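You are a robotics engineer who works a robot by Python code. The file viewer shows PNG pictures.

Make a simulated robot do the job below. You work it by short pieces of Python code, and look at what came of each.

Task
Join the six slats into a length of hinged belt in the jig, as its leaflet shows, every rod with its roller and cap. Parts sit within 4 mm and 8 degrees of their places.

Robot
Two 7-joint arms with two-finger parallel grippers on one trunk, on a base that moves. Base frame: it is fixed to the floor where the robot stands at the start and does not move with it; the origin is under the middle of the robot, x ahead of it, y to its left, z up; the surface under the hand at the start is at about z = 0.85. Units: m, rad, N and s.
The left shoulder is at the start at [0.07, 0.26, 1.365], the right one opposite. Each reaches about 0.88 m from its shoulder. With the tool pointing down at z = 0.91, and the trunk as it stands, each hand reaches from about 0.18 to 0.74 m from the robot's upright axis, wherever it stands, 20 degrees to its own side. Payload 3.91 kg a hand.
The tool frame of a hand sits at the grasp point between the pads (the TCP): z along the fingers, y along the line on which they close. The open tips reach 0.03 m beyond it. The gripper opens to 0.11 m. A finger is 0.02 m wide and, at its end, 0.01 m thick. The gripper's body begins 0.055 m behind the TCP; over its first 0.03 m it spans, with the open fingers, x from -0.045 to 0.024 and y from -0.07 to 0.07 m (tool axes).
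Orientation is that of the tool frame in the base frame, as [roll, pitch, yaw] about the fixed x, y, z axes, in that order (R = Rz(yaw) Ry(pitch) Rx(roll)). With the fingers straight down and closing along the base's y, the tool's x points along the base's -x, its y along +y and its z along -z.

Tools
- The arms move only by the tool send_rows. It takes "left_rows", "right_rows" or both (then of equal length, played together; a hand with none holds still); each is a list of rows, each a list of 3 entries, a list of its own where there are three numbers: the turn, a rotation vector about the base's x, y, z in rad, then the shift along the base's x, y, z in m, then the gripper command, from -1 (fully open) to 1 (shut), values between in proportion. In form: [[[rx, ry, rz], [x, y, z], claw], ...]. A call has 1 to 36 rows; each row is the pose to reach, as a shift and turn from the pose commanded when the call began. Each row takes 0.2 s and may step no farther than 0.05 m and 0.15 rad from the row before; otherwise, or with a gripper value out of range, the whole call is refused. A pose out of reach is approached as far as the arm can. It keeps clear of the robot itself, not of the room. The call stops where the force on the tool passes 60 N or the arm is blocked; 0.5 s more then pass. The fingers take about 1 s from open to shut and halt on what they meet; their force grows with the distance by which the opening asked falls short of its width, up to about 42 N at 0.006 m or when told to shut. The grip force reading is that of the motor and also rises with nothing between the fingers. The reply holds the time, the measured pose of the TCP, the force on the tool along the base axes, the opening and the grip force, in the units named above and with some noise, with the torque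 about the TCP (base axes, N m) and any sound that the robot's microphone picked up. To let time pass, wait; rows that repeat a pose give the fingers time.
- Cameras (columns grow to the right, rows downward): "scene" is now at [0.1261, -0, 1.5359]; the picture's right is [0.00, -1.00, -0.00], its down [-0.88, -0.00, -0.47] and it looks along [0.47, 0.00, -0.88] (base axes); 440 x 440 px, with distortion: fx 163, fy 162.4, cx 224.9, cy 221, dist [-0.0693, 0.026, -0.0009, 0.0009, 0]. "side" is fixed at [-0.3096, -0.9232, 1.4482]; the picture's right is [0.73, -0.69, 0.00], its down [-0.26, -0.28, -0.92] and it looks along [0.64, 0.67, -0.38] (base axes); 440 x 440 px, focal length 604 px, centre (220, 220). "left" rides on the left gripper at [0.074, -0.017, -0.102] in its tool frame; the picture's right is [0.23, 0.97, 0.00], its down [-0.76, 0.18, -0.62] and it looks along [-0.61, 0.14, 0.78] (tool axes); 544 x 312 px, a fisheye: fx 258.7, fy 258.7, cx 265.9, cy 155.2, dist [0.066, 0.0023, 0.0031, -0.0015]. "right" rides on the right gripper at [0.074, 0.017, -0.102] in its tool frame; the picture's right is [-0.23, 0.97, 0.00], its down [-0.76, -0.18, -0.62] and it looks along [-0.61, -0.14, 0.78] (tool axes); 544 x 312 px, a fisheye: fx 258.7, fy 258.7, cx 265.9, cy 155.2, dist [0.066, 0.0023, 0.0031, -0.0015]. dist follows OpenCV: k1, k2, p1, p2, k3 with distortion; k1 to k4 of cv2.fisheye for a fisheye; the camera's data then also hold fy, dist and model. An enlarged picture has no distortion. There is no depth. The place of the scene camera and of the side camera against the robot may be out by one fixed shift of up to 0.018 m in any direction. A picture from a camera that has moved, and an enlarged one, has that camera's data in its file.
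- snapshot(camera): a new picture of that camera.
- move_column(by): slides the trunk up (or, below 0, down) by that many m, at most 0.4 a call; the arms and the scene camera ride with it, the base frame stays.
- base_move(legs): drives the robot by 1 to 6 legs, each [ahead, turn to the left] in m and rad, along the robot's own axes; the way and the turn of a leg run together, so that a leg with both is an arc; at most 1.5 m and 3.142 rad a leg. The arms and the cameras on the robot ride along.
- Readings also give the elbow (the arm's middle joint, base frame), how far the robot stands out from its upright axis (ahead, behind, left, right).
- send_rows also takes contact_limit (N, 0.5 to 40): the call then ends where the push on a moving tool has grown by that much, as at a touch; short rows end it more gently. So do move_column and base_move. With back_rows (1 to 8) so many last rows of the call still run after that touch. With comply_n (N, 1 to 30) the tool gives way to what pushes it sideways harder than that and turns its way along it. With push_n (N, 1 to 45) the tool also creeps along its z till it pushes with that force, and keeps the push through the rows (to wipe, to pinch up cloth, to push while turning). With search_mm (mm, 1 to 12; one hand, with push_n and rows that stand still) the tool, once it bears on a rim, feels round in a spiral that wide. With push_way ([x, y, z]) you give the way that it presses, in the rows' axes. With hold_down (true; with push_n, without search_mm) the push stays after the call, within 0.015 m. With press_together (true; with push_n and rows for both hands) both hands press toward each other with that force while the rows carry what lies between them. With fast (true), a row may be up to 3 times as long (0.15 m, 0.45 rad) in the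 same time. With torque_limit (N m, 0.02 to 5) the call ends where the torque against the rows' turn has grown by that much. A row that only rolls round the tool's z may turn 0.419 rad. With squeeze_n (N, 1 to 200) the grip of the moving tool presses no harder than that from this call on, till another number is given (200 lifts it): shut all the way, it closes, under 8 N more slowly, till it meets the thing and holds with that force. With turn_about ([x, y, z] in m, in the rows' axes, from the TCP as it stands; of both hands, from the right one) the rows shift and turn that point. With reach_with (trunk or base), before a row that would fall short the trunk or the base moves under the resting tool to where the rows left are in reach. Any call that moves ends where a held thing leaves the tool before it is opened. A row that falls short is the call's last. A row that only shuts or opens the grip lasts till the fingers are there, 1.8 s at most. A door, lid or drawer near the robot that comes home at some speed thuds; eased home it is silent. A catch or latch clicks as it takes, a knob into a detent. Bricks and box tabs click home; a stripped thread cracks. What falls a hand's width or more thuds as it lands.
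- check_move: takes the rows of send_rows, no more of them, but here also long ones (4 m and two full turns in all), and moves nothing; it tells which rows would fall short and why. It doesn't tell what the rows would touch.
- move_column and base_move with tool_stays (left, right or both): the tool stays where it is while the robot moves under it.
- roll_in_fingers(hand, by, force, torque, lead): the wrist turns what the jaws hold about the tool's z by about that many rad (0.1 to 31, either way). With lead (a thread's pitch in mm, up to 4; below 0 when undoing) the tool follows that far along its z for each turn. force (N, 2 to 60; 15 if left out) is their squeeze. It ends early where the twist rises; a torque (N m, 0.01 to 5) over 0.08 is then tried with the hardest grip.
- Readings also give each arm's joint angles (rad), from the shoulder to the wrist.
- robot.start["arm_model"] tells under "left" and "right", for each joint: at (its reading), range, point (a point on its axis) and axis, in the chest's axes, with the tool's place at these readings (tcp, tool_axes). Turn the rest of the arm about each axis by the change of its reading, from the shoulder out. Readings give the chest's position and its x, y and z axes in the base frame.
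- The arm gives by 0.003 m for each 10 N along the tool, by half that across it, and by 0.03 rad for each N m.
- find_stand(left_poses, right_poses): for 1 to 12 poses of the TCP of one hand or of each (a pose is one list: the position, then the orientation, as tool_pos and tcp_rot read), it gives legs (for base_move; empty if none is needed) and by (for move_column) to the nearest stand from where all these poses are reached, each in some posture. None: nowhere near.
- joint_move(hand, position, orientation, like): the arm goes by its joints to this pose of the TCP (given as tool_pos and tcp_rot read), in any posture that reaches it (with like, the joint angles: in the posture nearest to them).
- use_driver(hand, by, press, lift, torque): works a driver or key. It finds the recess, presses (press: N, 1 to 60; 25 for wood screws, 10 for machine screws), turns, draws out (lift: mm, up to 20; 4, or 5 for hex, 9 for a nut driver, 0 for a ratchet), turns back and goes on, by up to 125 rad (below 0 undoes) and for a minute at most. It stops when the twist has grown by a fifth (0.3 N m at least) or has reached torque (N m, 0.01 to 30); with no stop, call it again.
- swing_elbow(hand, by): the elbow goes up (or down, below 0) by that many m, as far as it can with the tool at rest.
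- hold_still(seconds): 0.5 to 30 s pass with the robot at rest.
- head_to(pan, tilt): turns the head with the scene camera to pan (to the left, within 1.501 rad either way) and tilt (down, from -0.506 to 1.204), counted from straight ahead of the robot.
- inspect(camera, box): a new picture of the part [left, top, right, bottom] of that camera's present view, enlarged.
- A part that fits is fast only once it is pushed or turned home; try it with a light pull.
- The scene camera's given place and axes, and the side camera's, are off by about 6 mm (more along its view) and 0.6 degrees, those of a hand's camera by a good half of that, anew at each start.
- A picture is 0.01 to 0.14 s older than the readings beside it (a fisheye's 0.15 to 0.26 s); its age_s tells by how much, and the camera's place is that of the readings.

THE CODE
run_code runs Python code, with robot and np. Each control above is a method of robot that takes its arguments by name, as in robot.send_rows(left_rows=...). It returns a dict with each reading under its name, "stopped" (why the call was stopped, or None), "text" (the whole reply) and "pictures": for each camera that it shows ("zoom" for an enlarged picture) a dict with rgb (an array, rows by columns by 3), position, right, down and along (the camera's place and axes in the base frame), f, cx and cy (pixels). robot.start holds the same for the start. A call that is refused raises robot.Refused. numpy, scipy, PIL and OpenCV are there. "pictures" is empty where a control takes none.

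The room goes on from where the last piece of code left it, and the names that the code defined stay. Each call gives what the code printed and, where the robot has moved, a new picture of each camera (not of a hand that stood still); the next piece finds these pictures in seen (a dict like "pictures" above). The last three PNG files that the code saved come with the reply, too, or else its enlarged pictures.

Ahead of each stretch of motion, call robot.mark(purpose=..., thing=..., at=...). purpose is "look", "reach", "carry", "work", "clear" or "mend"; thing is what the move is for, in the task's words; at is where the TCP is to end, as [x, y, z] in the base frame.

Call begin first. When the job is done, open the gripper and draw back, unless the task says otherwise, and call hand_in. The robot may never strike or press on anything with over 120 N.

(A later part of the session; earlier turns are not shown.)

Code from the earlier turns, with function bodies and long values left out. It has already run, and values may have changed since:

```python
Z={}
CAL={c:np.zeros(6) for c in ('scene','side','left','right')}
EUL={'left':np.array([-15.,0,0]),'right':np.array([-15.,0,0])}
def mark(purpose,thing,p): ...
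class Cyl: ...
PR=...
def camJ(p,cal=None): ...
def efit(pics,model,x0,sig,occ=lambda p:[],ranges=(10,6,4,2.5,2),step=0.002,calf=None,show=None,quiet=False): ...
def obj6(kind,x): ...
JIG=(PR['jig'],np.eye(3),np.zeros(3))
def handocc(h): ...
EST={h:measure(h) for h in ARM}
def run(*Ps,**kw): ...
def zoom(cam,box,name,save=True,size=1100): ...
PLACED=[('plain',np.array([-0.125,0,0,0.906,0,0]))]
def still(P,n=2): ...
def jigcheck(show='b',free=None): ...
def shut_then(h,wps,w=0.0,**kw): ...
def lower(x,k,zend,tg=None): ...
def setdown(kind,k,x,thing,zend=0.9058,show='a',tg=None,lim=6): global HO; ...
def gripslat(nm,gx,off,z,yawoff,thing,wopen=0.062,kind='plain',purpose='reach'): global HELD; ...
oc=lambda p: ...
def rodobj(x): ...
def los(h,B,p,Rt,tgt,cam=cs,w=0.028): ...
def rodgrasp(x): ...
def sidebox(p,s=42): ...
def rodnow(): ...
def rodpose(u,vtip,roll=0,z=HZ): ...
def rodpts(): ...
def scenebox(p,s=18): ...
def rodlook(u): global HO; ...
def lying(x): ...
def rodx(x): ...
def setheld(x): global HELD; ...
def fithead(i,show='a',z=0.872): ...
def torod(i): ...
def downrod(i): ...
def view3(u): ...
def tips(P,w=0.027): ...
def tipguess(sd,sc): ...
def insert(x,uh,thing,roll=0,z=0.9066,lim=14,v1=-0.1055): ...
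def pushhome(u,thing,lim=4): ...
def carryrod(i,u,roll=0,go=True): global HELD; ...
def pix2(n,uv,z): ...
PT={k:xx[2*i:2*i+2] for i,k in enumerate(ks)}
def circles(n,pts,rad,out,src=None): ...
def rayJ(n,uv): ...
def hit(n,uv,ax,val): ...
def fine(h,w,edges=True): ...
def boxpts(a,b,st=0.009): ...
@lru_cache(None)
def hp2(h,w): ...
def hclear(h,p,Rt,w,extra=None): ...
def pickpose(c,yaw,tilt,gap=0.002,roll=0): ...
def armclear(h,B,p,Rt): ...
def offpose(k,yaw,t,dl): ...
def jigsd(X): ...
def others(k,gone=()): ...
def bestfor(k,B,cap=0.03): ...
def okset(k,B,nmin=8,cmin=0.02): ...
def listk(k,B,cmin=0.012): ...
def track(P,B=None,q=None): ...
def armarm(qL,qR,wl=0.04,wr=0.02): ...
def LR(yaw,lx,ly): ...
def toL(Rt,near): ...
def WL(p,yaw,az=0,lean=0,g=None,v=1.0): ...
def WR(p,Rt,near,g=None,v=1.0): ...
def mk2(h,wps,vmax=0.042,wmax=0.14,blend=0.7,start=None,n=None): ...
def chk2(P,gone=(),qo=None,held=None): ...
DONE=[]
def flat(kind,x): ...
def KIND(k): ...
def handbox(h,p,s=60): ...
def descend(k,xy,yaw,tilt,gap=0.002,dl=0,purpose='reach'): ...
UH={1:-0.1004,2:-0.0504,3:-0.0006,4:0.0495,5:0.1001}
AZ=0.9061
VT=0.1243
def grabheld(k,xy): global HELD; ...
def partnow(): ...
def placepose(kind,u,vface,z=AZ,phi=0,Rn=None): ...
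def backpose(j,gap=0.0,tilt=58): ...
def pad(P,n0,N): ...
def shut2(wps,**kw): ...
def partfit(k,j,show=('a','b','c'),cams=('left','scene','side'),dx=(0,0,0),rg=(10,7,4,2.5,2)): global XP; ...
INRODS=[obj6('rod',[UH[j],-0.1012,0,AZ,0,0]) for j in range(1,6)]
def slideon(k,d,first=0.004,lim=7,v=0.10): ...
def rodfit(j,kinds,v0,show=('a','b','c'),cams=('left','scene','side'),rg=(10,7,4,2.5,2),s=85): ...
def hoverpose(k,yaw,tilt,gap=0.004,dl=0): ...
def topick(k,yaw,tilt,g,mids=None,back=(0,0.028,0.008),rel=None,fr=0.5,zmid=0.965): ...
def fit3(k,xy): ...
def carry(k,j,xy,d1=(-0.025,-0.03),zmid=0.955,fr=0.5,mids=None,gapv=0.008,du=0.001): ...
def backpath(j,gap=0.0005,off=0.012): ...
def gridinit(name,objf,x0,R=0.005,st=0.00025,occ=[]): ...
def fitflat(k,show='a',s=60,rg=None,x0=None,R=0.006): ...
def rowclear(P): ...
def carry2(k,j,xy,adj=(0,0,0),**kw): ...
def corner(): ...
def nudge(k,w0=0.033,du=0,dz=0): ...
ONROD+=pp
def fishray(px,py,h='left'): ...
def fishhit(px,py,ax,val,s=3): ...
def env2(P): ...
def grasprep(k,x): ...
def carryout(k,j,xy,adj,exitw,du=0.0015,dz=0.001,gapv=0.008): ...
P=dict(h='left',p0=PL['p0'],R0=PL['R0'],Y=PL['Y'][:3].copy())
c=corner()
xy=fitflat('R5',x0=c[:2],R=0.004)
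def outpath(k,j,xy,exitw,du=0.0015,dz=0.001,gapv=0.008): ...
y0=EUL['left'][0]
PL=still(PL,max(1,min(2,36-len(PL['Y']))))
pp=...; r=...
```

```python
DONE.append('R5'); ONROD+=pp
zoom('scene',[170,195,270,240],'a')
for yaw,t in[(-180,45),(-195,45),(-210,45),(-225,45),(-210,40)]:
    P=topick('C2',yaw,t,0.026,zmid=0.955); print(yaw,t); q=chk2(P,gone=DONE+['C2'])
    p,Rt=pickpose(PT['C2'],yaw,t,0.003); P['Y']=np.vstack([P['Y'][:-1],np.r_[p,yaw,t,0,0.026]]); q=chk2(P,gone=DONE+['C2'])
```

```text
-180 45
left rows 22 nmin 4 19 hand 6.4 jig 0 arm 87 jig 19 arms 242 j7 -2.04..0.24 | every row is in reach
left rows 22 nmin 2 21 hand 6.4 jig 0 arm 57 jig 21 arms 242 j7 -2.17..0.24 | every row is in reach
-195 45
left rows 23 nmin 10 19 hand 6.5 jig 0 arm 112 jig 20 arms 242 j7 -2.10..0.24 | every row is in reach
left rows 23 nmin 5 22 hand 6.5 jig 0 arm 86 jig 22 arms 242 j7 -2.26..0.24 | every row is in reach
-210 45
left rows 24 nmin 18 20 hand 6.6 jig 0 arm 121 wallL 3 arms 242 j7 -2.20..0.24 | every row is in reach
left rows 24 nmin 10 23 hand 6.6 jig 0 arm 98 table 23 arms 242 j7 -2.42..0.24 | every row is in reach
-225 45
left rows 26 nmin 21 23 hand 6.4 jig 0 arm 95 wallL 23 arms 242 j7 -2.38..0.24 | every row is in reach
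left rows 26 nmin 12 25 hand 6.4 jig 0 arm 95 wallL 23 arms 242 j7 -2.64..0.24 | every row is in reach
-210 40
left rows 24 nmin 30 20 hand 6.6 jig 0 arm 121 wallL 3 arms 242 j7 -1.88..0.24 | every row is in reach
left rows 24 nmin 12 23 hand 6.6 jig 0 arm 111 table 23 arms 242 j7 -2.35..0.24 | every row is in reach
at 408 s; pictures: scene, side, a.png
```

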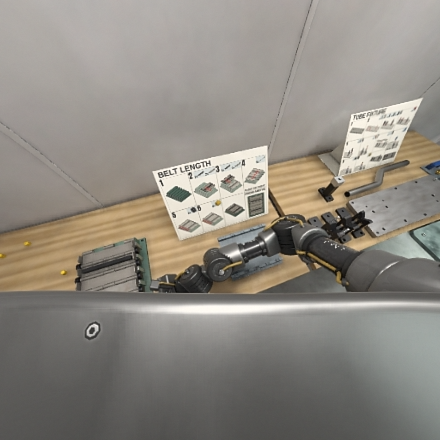

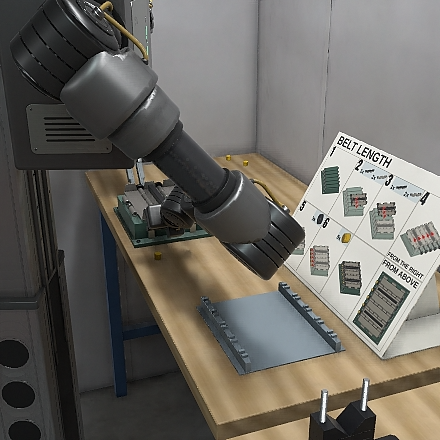

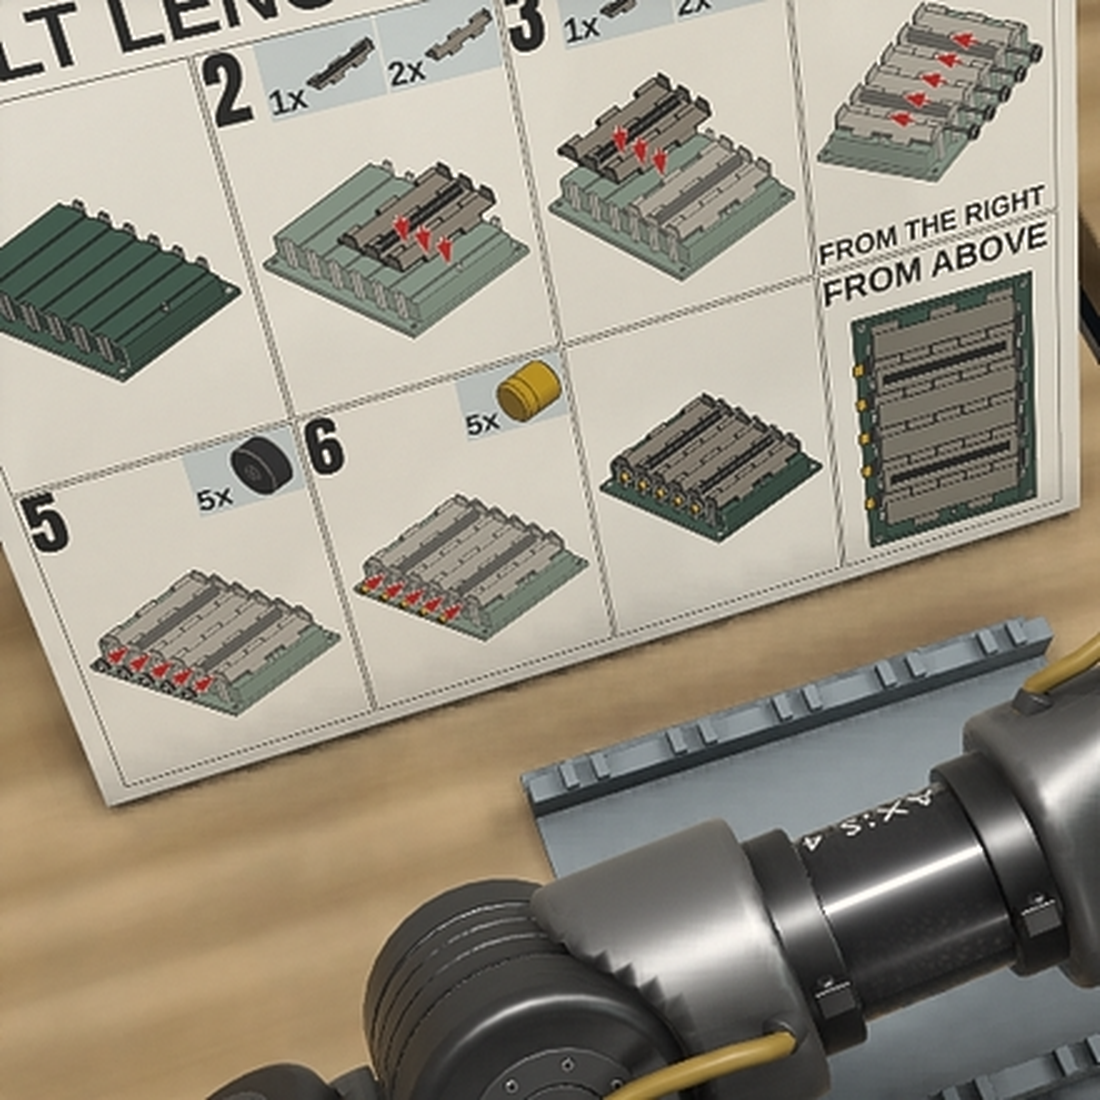

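```python
P=topick('C2',-210,40,0.026,zmid=0.955); mark('reach','cap 2',P['Y'][-1,:3]); r=run(P); xy=fitflat('C2',R=0.007,s=45)
```

```text
t=413.0 stop: None F [0.5 0.3 0.2] T [-0.01 -0.04  0.  ] w 0.0261 gf 0.1 q [ 0.37  1.7  -1.98  1.76  0.71  0.1  -1.8 ] elb [-0.048  0.276  1.36 ] zc 1.3471 []
  at [0.1016 0.2146 0.9201] [-210.12   39.65   -0.38] innov [-0.5 -0.5  0.   0.4  0.2  0.1] to go mm [ 0.5  0.5 -0. ]
fit [0.122  0.2066] sd [0. 0.] n 137 rms 0.25
C2 hand cam [0.122  0.2066] before [0.1211 0.2042]
at 413 s; pictures: scene, left, side, a.png
```

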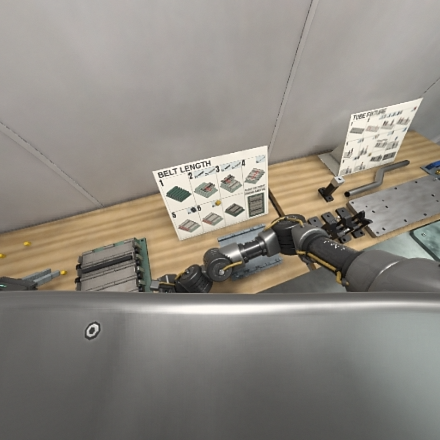

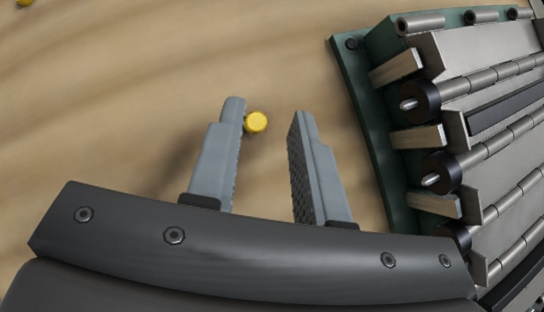

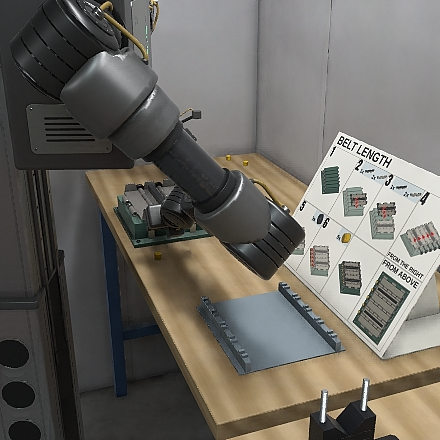

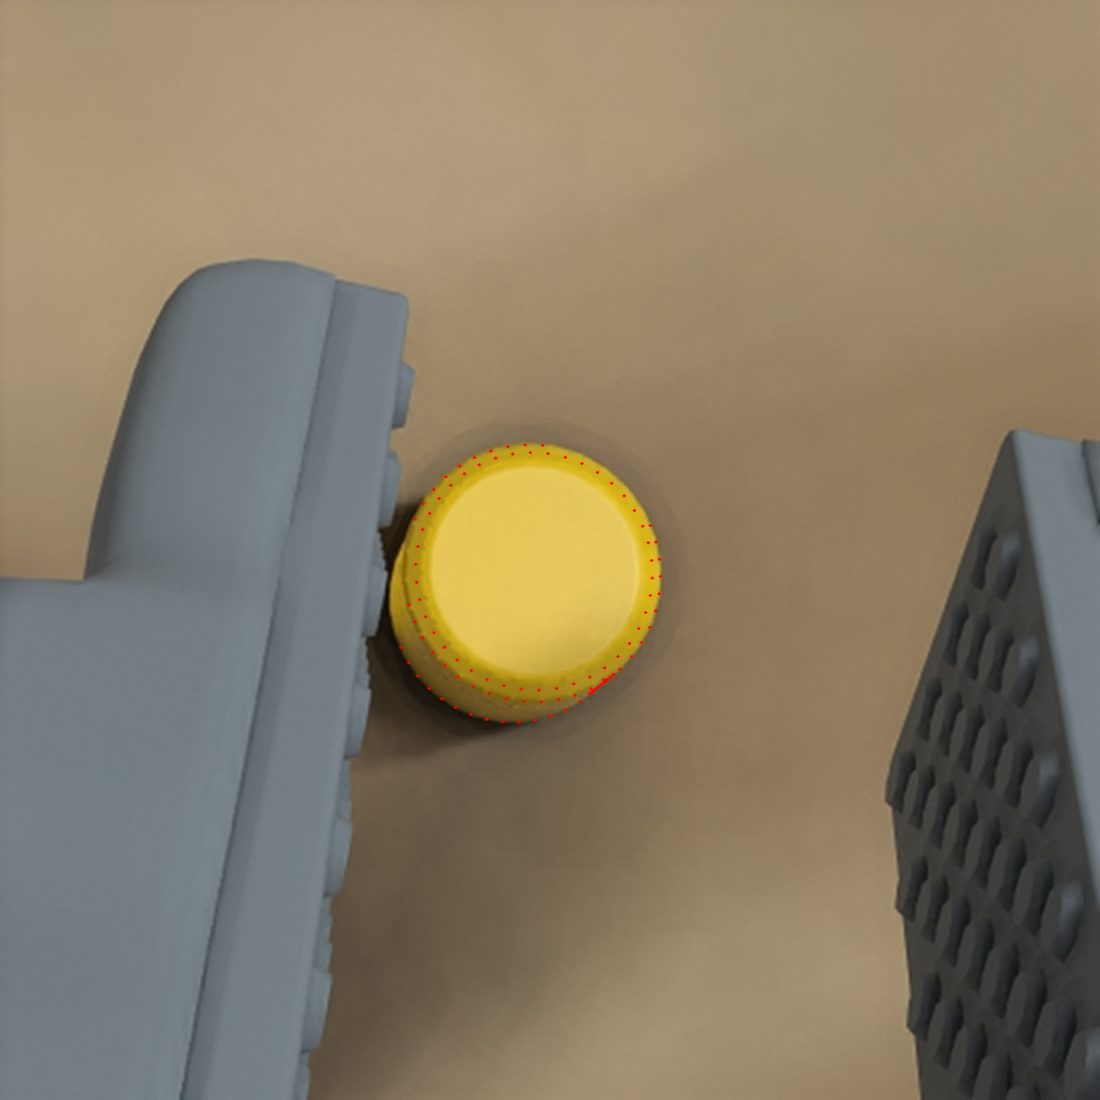

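```python
x,pp5=rodfit(5,['roller'],[0.1025],show=('b',),cams=('left','scene'),s=55)
xy=descend('C2',xy,-210,40,gap=0.003); x3=fit3('C2',xy)
PL=carry2('C2',1,xy,d1=(-0.04,0.005),zmid=0.95,gapv=0.006,du=0.002); q=chk2(PL,gone=DONE+['C2']); print(len(PL['Y']))
```

```text
rel [0.0994 0.9055 0.1022] dcam {'left': [0.2, 1.4, 0.5, 4.7, 6.3, -1.7], 'scene': [0.2, -2.2, -1.6, -1.1, 1.1, -2.7]}
 t=415.2 stop: None F [ 0.3 -0.2  0. ] T [-0.02  0.02 -0.01] w 0.0261 gf 0.0 q [ 0.36  1.58 -2.    1.63  0.76  0.09 -1.75] elb [-0.032  0.271  1.323] zc 1.3471 []
  at [0.1116 0.2122 0.8836] [-209.66   40.34    0.55] innov [ 0.2 -0.5  1.  -0.5 -0.1 -0. ] to go mm [-0.2  0.5 -1. ]
fit [0.1226 0.2065] sd [0. 0.] n 163 rms 0.32
C2 hand cam [0.1226 0.2065] before [0.1211 0.2042]
corner-axis mm: along -0.9 across 0.8 height 4.1
fit [0.1226 0.2067 0.0028] sd [0.     0.0001 0.0004] n 162 rms 0.46
3d fit [0.1226 0.2067 0.0028] corner over bench mm 1.2
held [-0.0078  0.      0.0284] [ 0.6473  0.     -0.7622]
left rows 31 nmin 10 28 hand 21.4 jig 28 arm 88 wallL 24 arms 242 j7 -2.34..-0.48 | every row is in reach
31
at 415 s; pictures: scene, left, side, b.png, a.png
```

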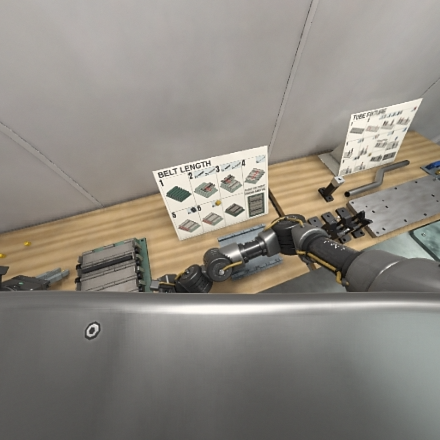

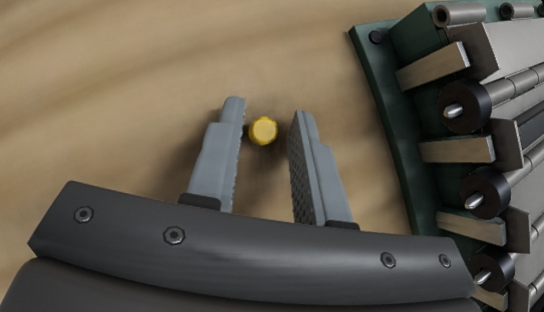

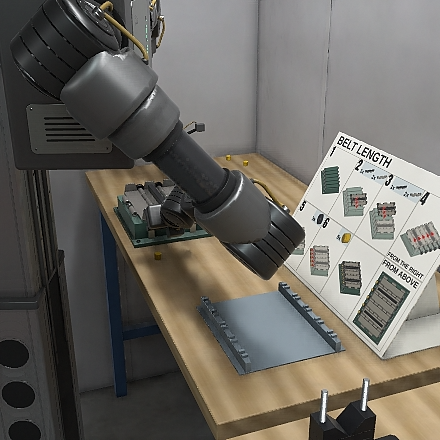

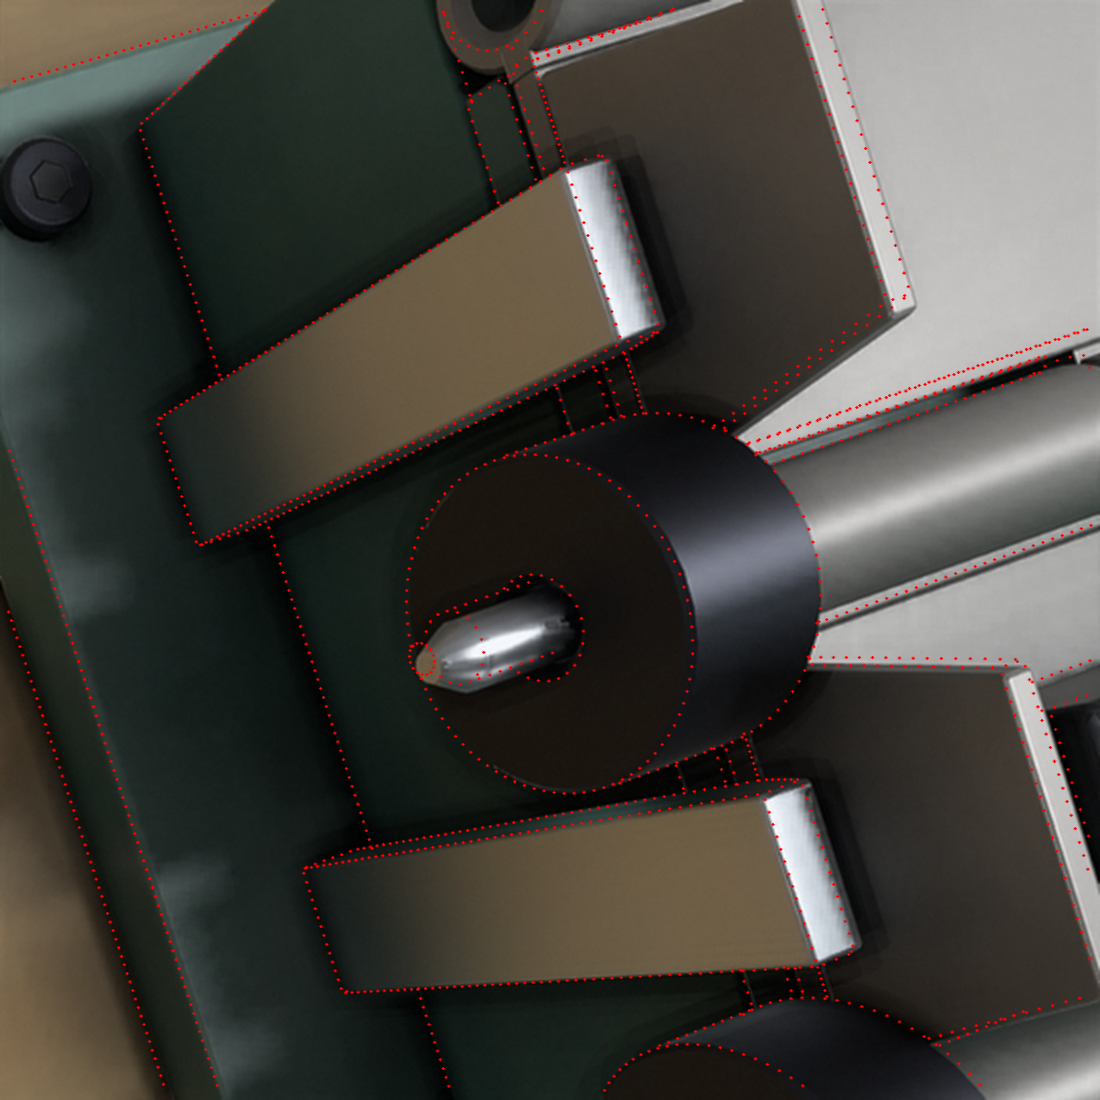

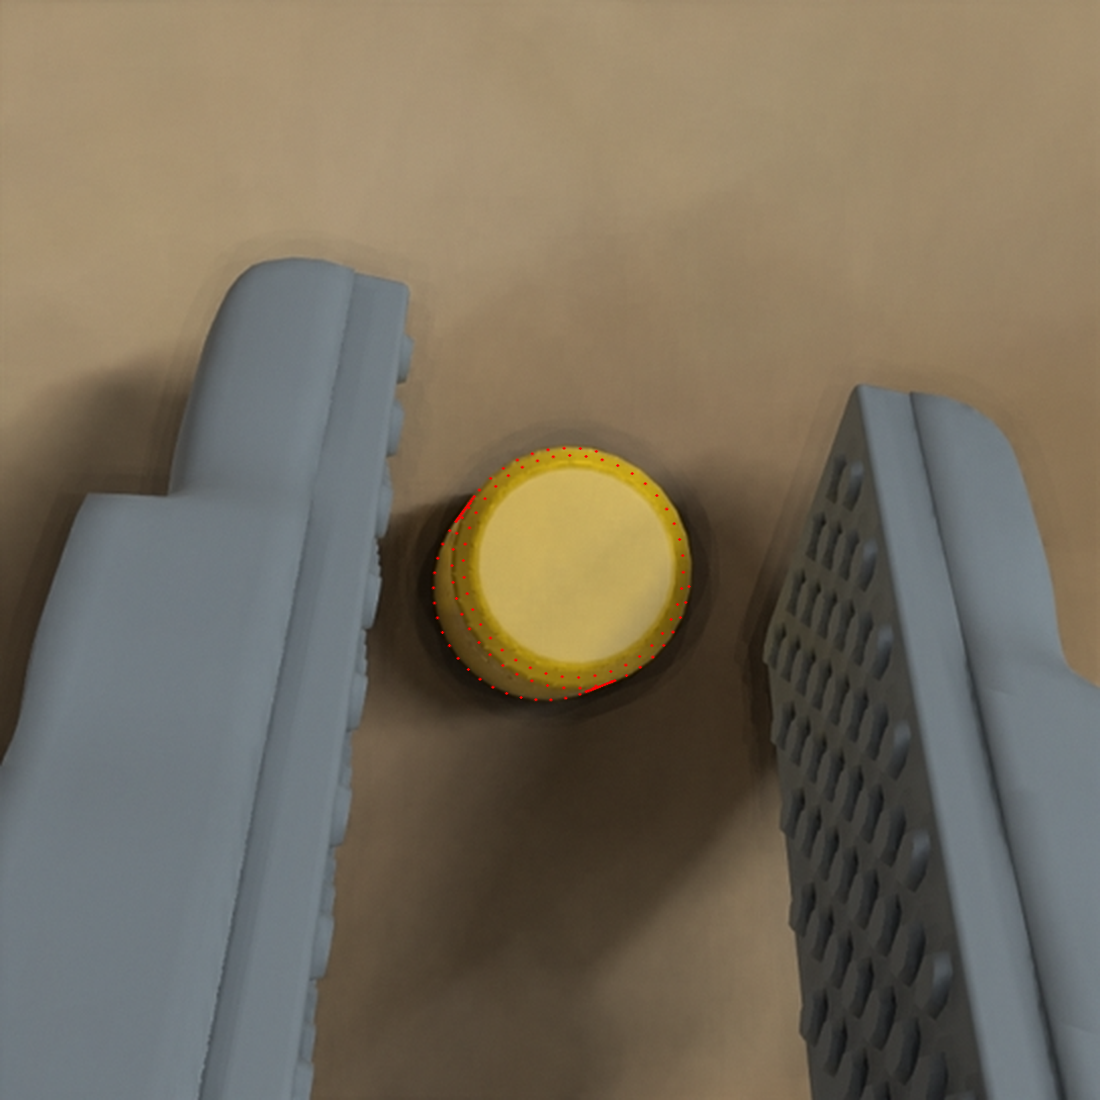

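```python
print(PR['cap']); print(PR['roller']); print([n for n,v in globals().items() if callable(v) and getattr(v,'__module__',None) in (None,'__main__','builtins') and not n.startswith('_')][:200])
```

```text
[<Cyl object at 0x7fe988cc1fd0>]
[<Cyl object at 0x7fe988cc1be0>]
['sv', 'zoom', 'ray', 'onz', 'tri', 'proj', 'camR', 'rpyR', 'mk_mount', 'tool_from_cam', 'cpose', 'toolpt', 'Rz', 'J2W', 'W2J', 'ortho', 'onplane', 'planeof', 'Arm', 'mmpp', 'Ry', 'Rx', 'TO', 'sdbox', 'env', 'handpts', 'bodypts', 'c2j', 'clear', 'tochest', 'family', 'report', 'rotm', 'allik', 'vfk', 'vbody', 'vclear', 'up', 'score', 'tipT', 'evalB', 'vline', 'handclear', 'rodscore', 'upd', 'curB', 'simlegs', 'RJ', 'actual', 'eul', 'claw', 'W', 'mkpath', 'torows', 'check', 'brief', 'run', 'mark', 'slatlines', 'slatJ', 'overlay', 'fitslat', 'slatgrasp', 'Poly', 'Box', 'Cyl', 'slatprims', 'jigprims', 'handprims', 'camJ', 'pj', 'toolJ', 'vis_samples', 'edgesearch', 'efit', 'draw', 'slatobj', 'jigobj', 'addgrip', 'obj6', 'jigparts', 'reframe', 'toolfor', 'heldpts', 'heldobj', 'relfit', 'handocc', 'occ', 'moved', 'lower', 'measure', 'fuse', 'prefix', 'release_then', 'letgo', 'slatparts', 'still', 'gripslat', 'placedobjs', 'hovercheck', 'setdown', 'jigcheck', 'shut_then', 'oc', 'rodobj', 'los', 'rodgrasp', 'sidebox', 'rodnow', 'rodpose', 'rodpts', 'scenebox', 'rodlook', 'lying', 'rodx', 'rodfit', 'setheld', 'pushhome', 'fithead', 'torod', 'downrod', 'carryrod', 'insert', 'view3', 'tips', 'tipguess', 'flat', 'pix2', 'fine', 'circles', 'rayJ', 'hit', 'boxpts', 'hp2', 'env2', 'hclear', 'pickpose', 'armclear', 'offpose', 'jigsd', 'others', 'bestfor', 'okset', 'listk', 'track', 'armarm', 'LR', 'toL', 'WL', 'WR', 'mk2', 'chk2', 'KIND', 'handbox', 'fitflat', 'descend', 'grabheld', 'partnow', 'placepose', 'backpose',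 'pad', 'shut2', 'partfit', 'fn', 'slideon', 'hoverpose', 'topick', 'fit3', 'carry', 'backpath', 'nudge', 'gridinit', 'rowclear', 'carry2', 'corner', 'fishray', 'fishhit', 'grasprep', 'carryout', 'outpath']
at 415 s; pictures: none, as the robot has not moved
```

```python
print(vars(PR['cap'][0])); print(vars(PR['roller'][0])); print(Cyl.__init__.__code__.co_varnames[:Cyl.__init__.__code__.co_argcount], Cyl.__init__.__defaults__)
```

```text
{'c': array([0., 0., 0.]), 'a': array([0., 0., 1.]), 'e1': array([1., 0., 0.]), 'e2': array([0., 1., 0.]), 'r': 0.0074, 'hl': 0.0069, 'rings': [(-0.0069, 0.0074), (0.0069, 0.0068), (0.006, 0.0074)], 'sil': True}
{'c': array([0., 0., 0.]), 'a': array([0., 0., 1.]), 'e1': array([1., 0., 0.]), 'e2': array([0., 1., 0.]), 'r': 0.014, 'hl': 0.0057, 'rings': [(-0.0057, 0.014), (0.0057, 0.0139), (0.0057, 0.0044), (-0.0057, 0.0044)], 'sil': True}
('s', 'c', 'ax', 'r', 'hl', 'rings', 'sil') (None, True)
at 415 s; pictures: none, as the robot has not moved
```

```python
cy=PR['cap'][0]; cy.r=0.0075; cy.hl=0.0069; cy.rings=[(-0.0069,0.0075),(0.0069,0.006),(0.0055,0.0075)]
xy=fitflat('C2',x0=xy,R=0.002); x3=fit3('C2',xy)
PL=carry2('C2',1,xy,adj=(0.0005,-0.0003,-0.0007),d1=(-0.04,0.005),zmid=0.95,gapv=0.006,du=0.0025)
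mark('carry','cap 2',PL['Y'][-1,:3]); r=run(PL)
if not r['stopped']: x=partfit('C2',1,cams=('left','side'),show=('b','c'),dx=(-0.002,0,-0.001))
```

```text
fit [0.1226 0.2064] sd [0. 0.] n 147 rms 0.33
C2 hand cam [0.1226 0.2064] before [0.1211 0.2042]
fit [ 0.1227  0.2063 -0.0003] sd [0.     0.0001 0.0004] n 148 rms 0.32
3d fit [ 0.1227  0.2063 -0.0003] corner over bench mm 4.4
held [-0.0077  0.      0.0275] [ 0.6473  0.     -0.7622]
 t=421.9 stop: None F [-0.2 -0.8  0.2] T [ 0.   -0.01 -0.01] w 0.0135 gf 41.8 q [ 0.31  1.61 -2.26  1.67  0.68  0.77  0.4 ] elb [-0.045  0.274  1.334] zc 1.3474 []
  at [-0.0979  0.1615  0.9187] [-90.6  -49.73   0.32] innov [ 0.  -1.7  0.7 -0.1 -0.2 -0.4] to go mm [-0.   1.7 -0.7]
pred [-0.1     0.1355  0.9058  0.3553 -0.0707]
rel [-0.0995  0.1378  0.9054  0.3932  1.2264 -0.1004  0.    ] dcam {'left': [-0.5, 0.2, -1.1, 5.1, -4.5, -2.5], 'side': [0.7, -0.1, 1.6, 0.1, -0.3, -0.1]}
face v 0.1309  du 0.9 dz -0.7 mm
at 422 s; pictures: scene, left, side, a.png, b.png, c.png
```

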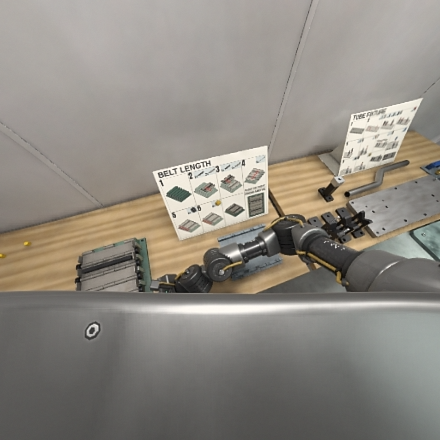

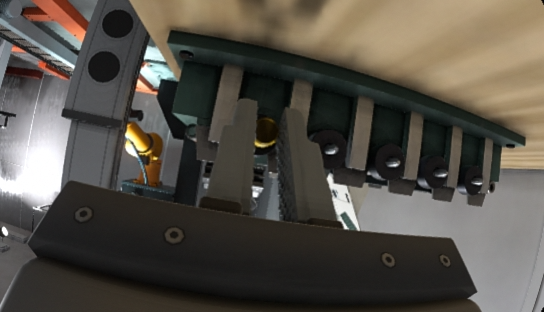

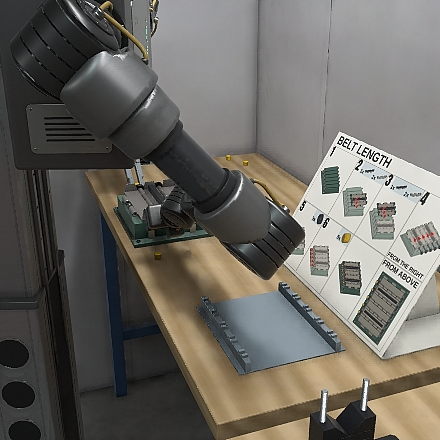

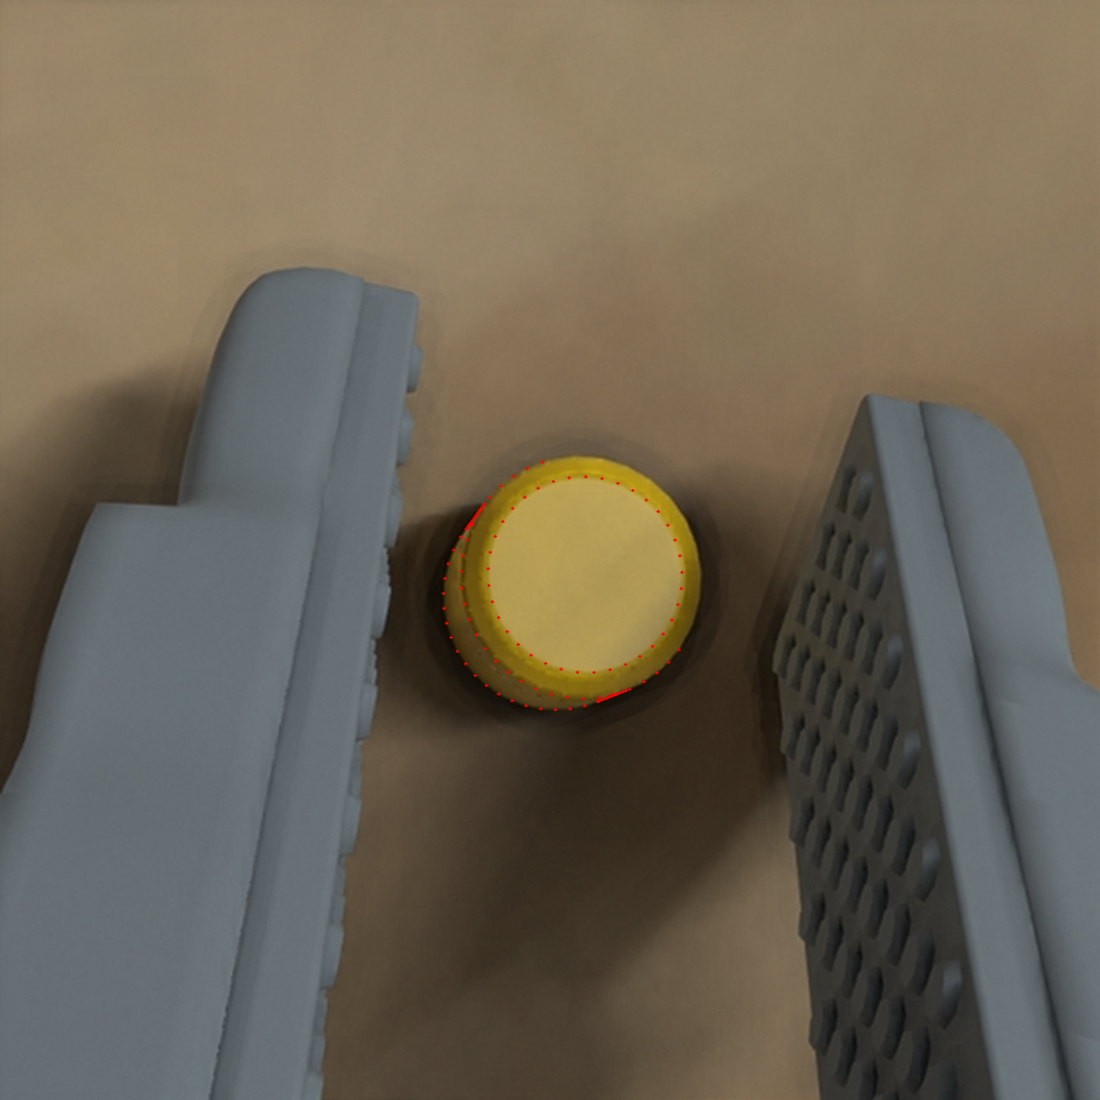

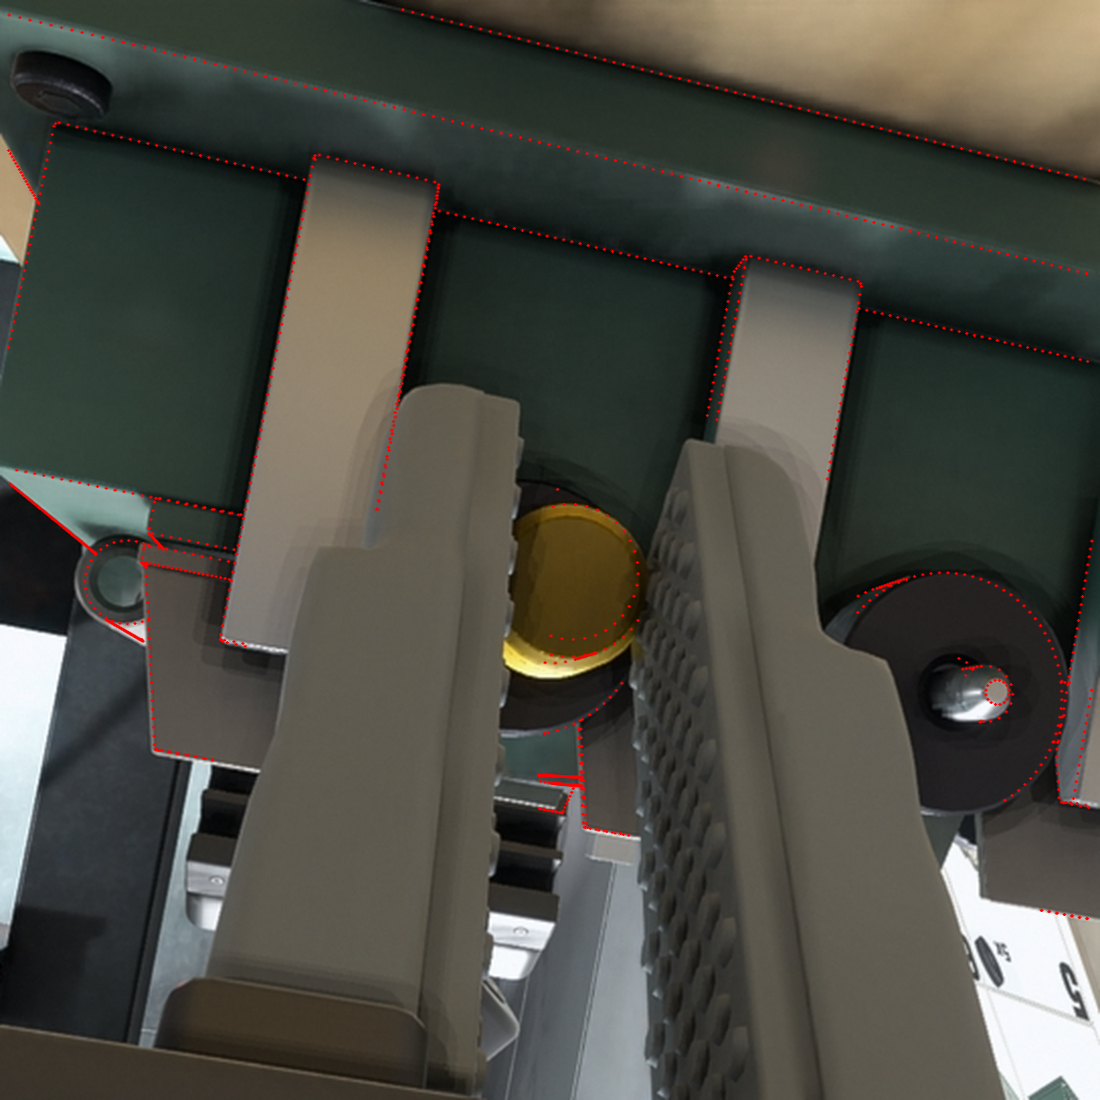

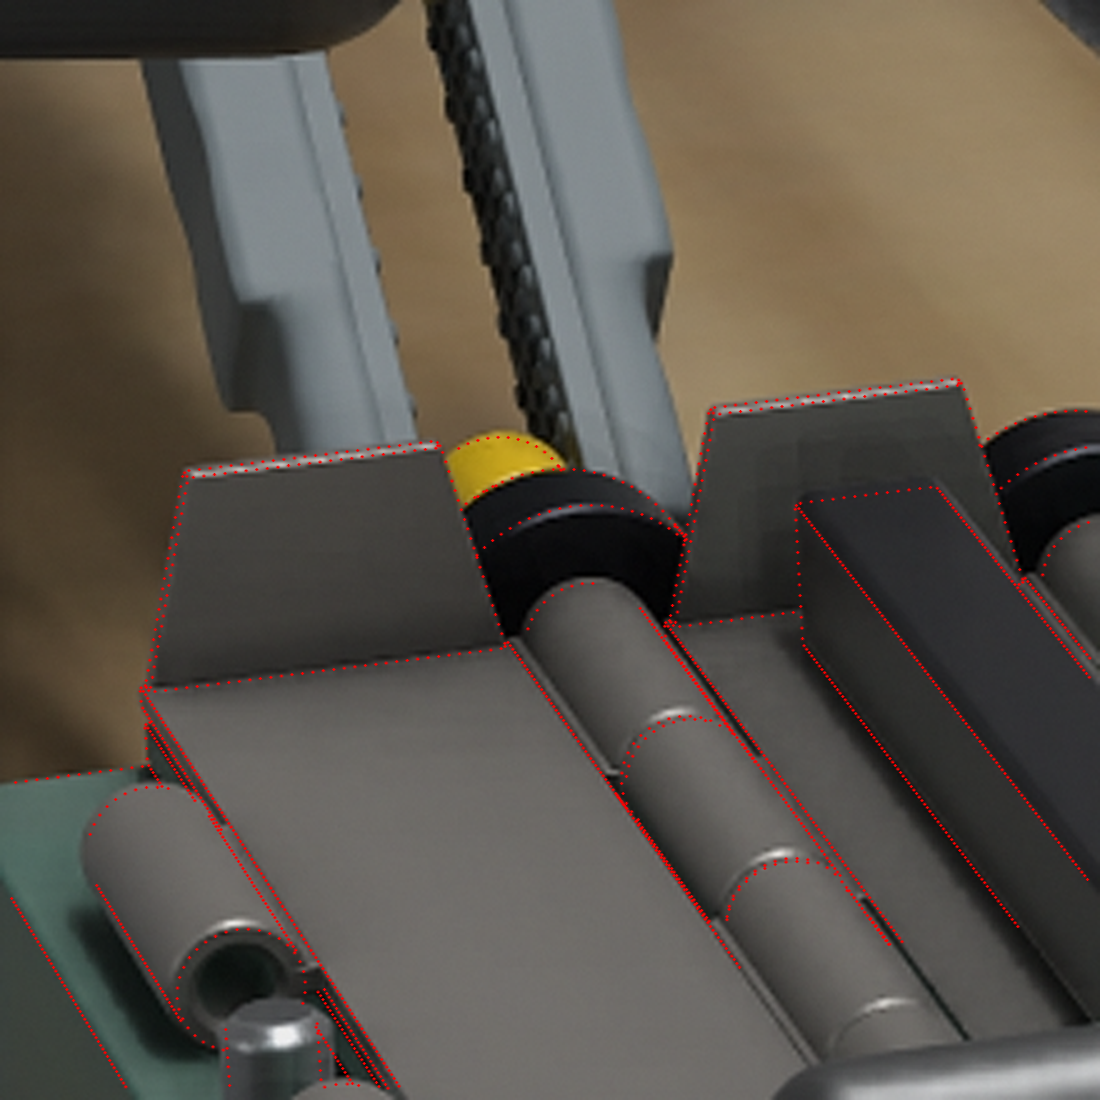

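```python
def capfit(j,show=('a','b','c'),cams=('left','side'),rg=(10,7,4,2.5,2),inhand=True):
    u=UH[j]; names=[]; Ro,po=partnow(); Ra=np.array([[1,0,0],[0,0,1.],[0,-1,0]])
    zoom('left',handbox('left',po,85),'h1',False); names.append('h1')
    if 'scene' in cams: zoom('scene',scenebox([u,0.122,0.906],16),'s1',False); names.append('s1')
    if 'side' in cams: zoom('side',sidebox([u,0.12,0.91],20),'d1',False); names.append('d1')
    HL=handocc('left'); HR=handocc('right'); nb=[obj6(k_,a_) for k_,a_ in PLACED if abs(a_[0]-u)<0.13]; ph=Z['h1']; o0,R0=camJ(ph,None)
    ro=[o for o in ONROD if abs(o[2][0]-u)<0.01 and o[0] is PR['roller']][0]; oth=[o for o in ONROD if o is not ro]
    allc=sorted(set(Z[k]['cam'] for k in names)); cs=[]
    for c in allc: cs+={'side':[.001]*6,'scene':[.003]*6,'left':[.002]*3+[.004]*3}[c]
    n=6
    def calf(x,p): i=allc.index(p['cam']); return {p['cam']:CAL[p['cam']]+x[n+6*i:n+6*i+6]}
    def capo(x):
        o1,R1=camJ(ph,calf(x,ph)); D=R1@R0.T; return (PR['cap'],D@Ro,o1+D@(po+x[:3]-o0))
    rol=lambda x:(PR['roller'],Ra,ro[2]+x[3:6])
    x=efit(names,lambda x,p:[capo(x),rol(x),JIG]+nb+INRODS+oth,np.zeros(n+len(cs)),np.r_[[.0003,.0004,.0004],[.0005,.001,.0005],cs],occ=lambda p:[] if p['cam']=='left' else [HL,HR],ranges=rg,calf=calf,show=list(show),quiet=True,step=0.001)
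    c=capo(x); r_=rol(x)[2]; a=c[1][:,2]; face=c[2]-a*0.0069
    print('reading',po,'fit',c[2],'inhand mm',np.round(x[:3]*1e3,1),'axis deg u %.1f z %.1f'%(np.degrees(a[0]),np.degrees(a[2])),'roller',r_)
    print('cap face v %.4f  du %.1f dz %.1f mm (to roller axis +0.3)'%(face[1],(face[0]-r_[0])*1e3,(face[2]-r_[2]-0.0003)*1e3)); global XP; XP=c; return face,r_,a
face,r_,ax=capfit(1)
```

```text
reading [-0.098   0.1355  0.9068] fit [-0.0991  0.1363  0.9066] inhand mm [ 0.3 -0.2  0.2] axis deg u 0.7 z 0.1 roller [-0.101   0.1069  0.9058]
cap face v 0.1294  du 1.8 dz 0.5 mm (to roller axis +0.3)
at 422 s; pictures: a.png, b.png
```

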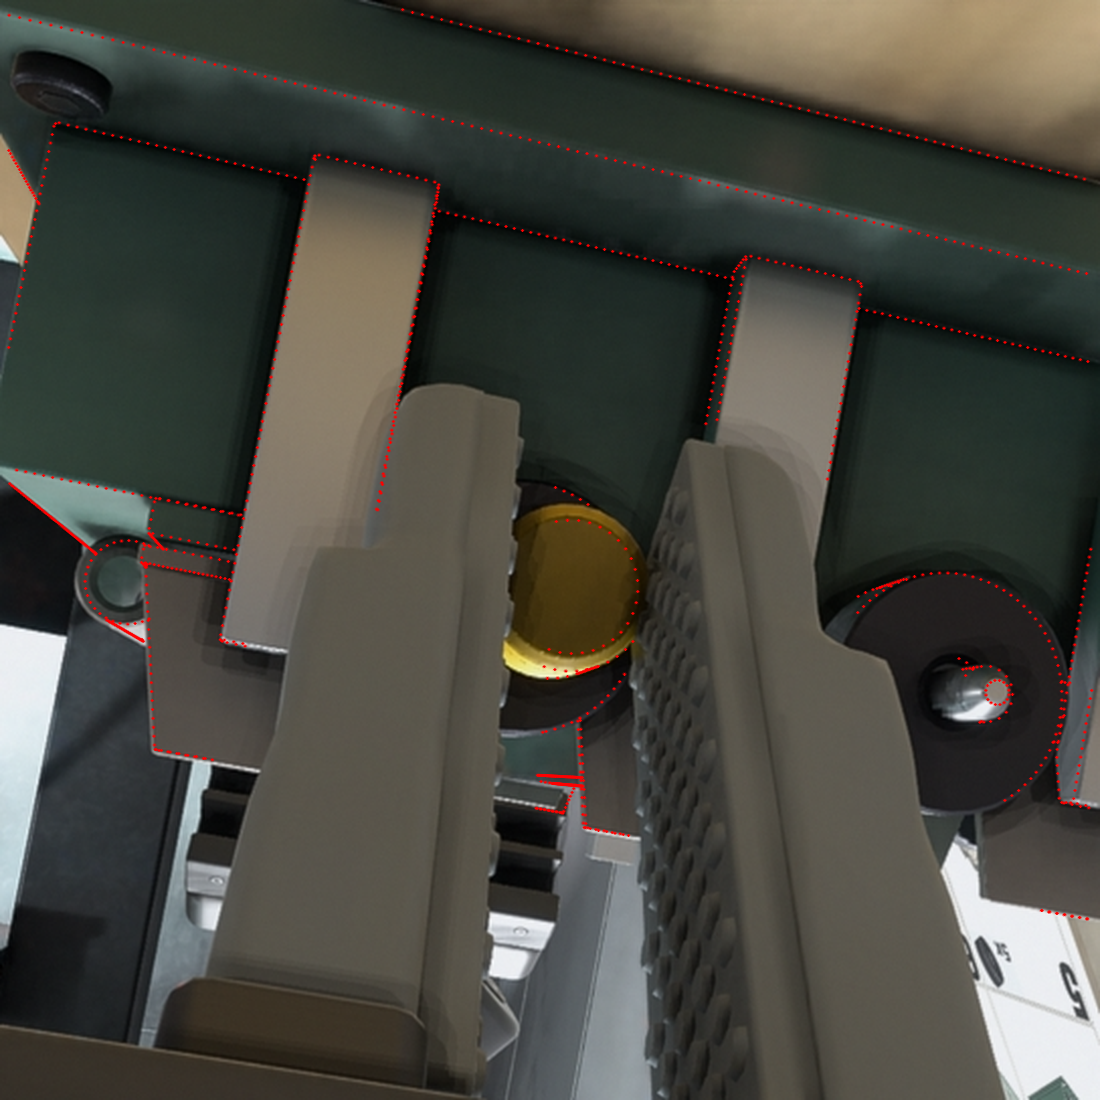

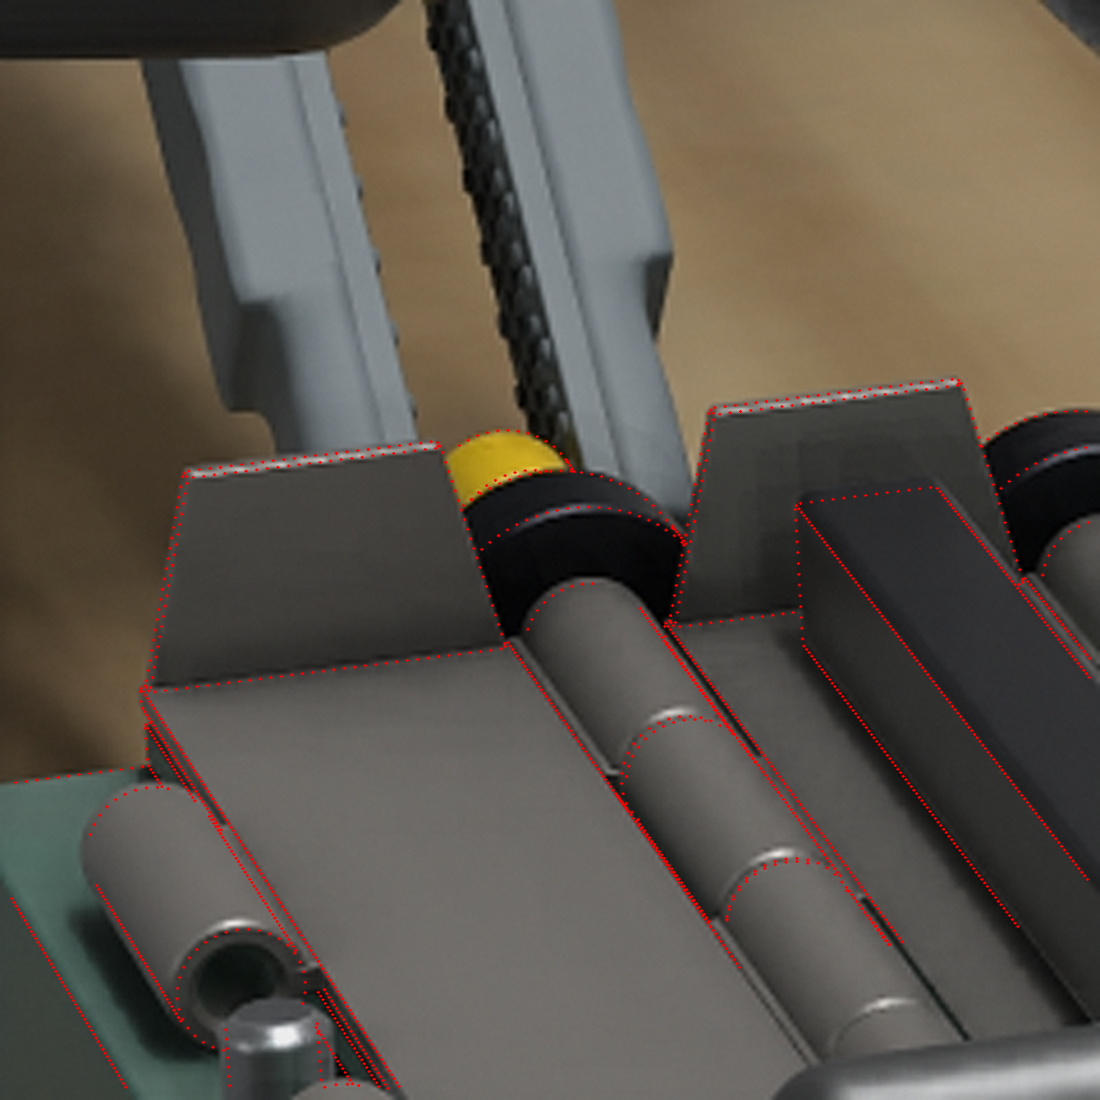

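```python
r=slideon('C2',[-0.0016,-0.0175,-0.0004],first=0.002,lim=6,v=0.08); print(r['text'][:900]); face,r_,ax=capfit(1)
```

```text
t=423.9 stop: None F [-0.4  2.5  2.3] T [-0.01 -0.01  0.04] w 0.0135 gf 42.1 q [ 0.32  1.62 -2.23  1.73  0.61  0.73  0.35] elb [-0.045  0.271  1.337] zc 1.3474 ['heard: snap']
  at [-0.0984  0.1462  0.9186] [-90.6  -49.68   0.26] innov [ 1.1  2.2  0.3  0.1  0.  -0. ] to go mm [-1.1 -2.2 -0.3]
clock: 423.9
left_tool_pos: [0.5663, 0.3353, 0.9186]
left_tcp_rot: [3.137, 0.867, 1.161]
left_contact_force: [0.6, 2.5, 2.3]
left_mean force: [0.12, 2.3, 1.47]
left_wrist_torque: [-0.01, -0.01, 0.04]
left_grip_width: 0.0135
left_finger_force: 42.1
left_joint angles: [0.318, 1.621, -2.227, 1.731, 0.611, 0.728, 0.354]
left_elbow: [0.6644, 0.4297, 1.3374]
right_tool_pos: [0.4508, 0.0693, 0.9142]
right_tcp_rot: [3.139, -1.015, 1.171]
right_contact_force: [-1.3, -0.7, 0.0]
right_mean force: [-0.43, -1.57, 0.21]
right_wrist_torque: [0.03, 0.0, 0.05]
right_grip_width: 0.0069
right_finger_force: 0.0
right_joint angles: [0.757, -0.073, -1.932, 1.765, -0.281, -0.438, -2.321]
right_elbow: [0.2979, -0.3687, 1.0663]
left joints allow a turn about the tool's z of: [3.316, -2.618]
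trunk travel left (down, up): [-0.858, 0.082]
robot x, y, heading: [0.1985, -0.005, -0.743]
stands out: [0.402, 0.284, 0.69
reading [-0.0985  0.1202  0.9067] fit [-0.1002  0.119   0.906 ] inhand mm [0.3 0.1 0.3] axis deg u 0.4 z 0.4 roller [-0.1011  0.1061  0.9056]
cap face v 0.1121  du 0.8 dz 0.1 mm (to roller axis +0.3)
at 425 s; pictures: scene, left, side, a.png, b.png
```

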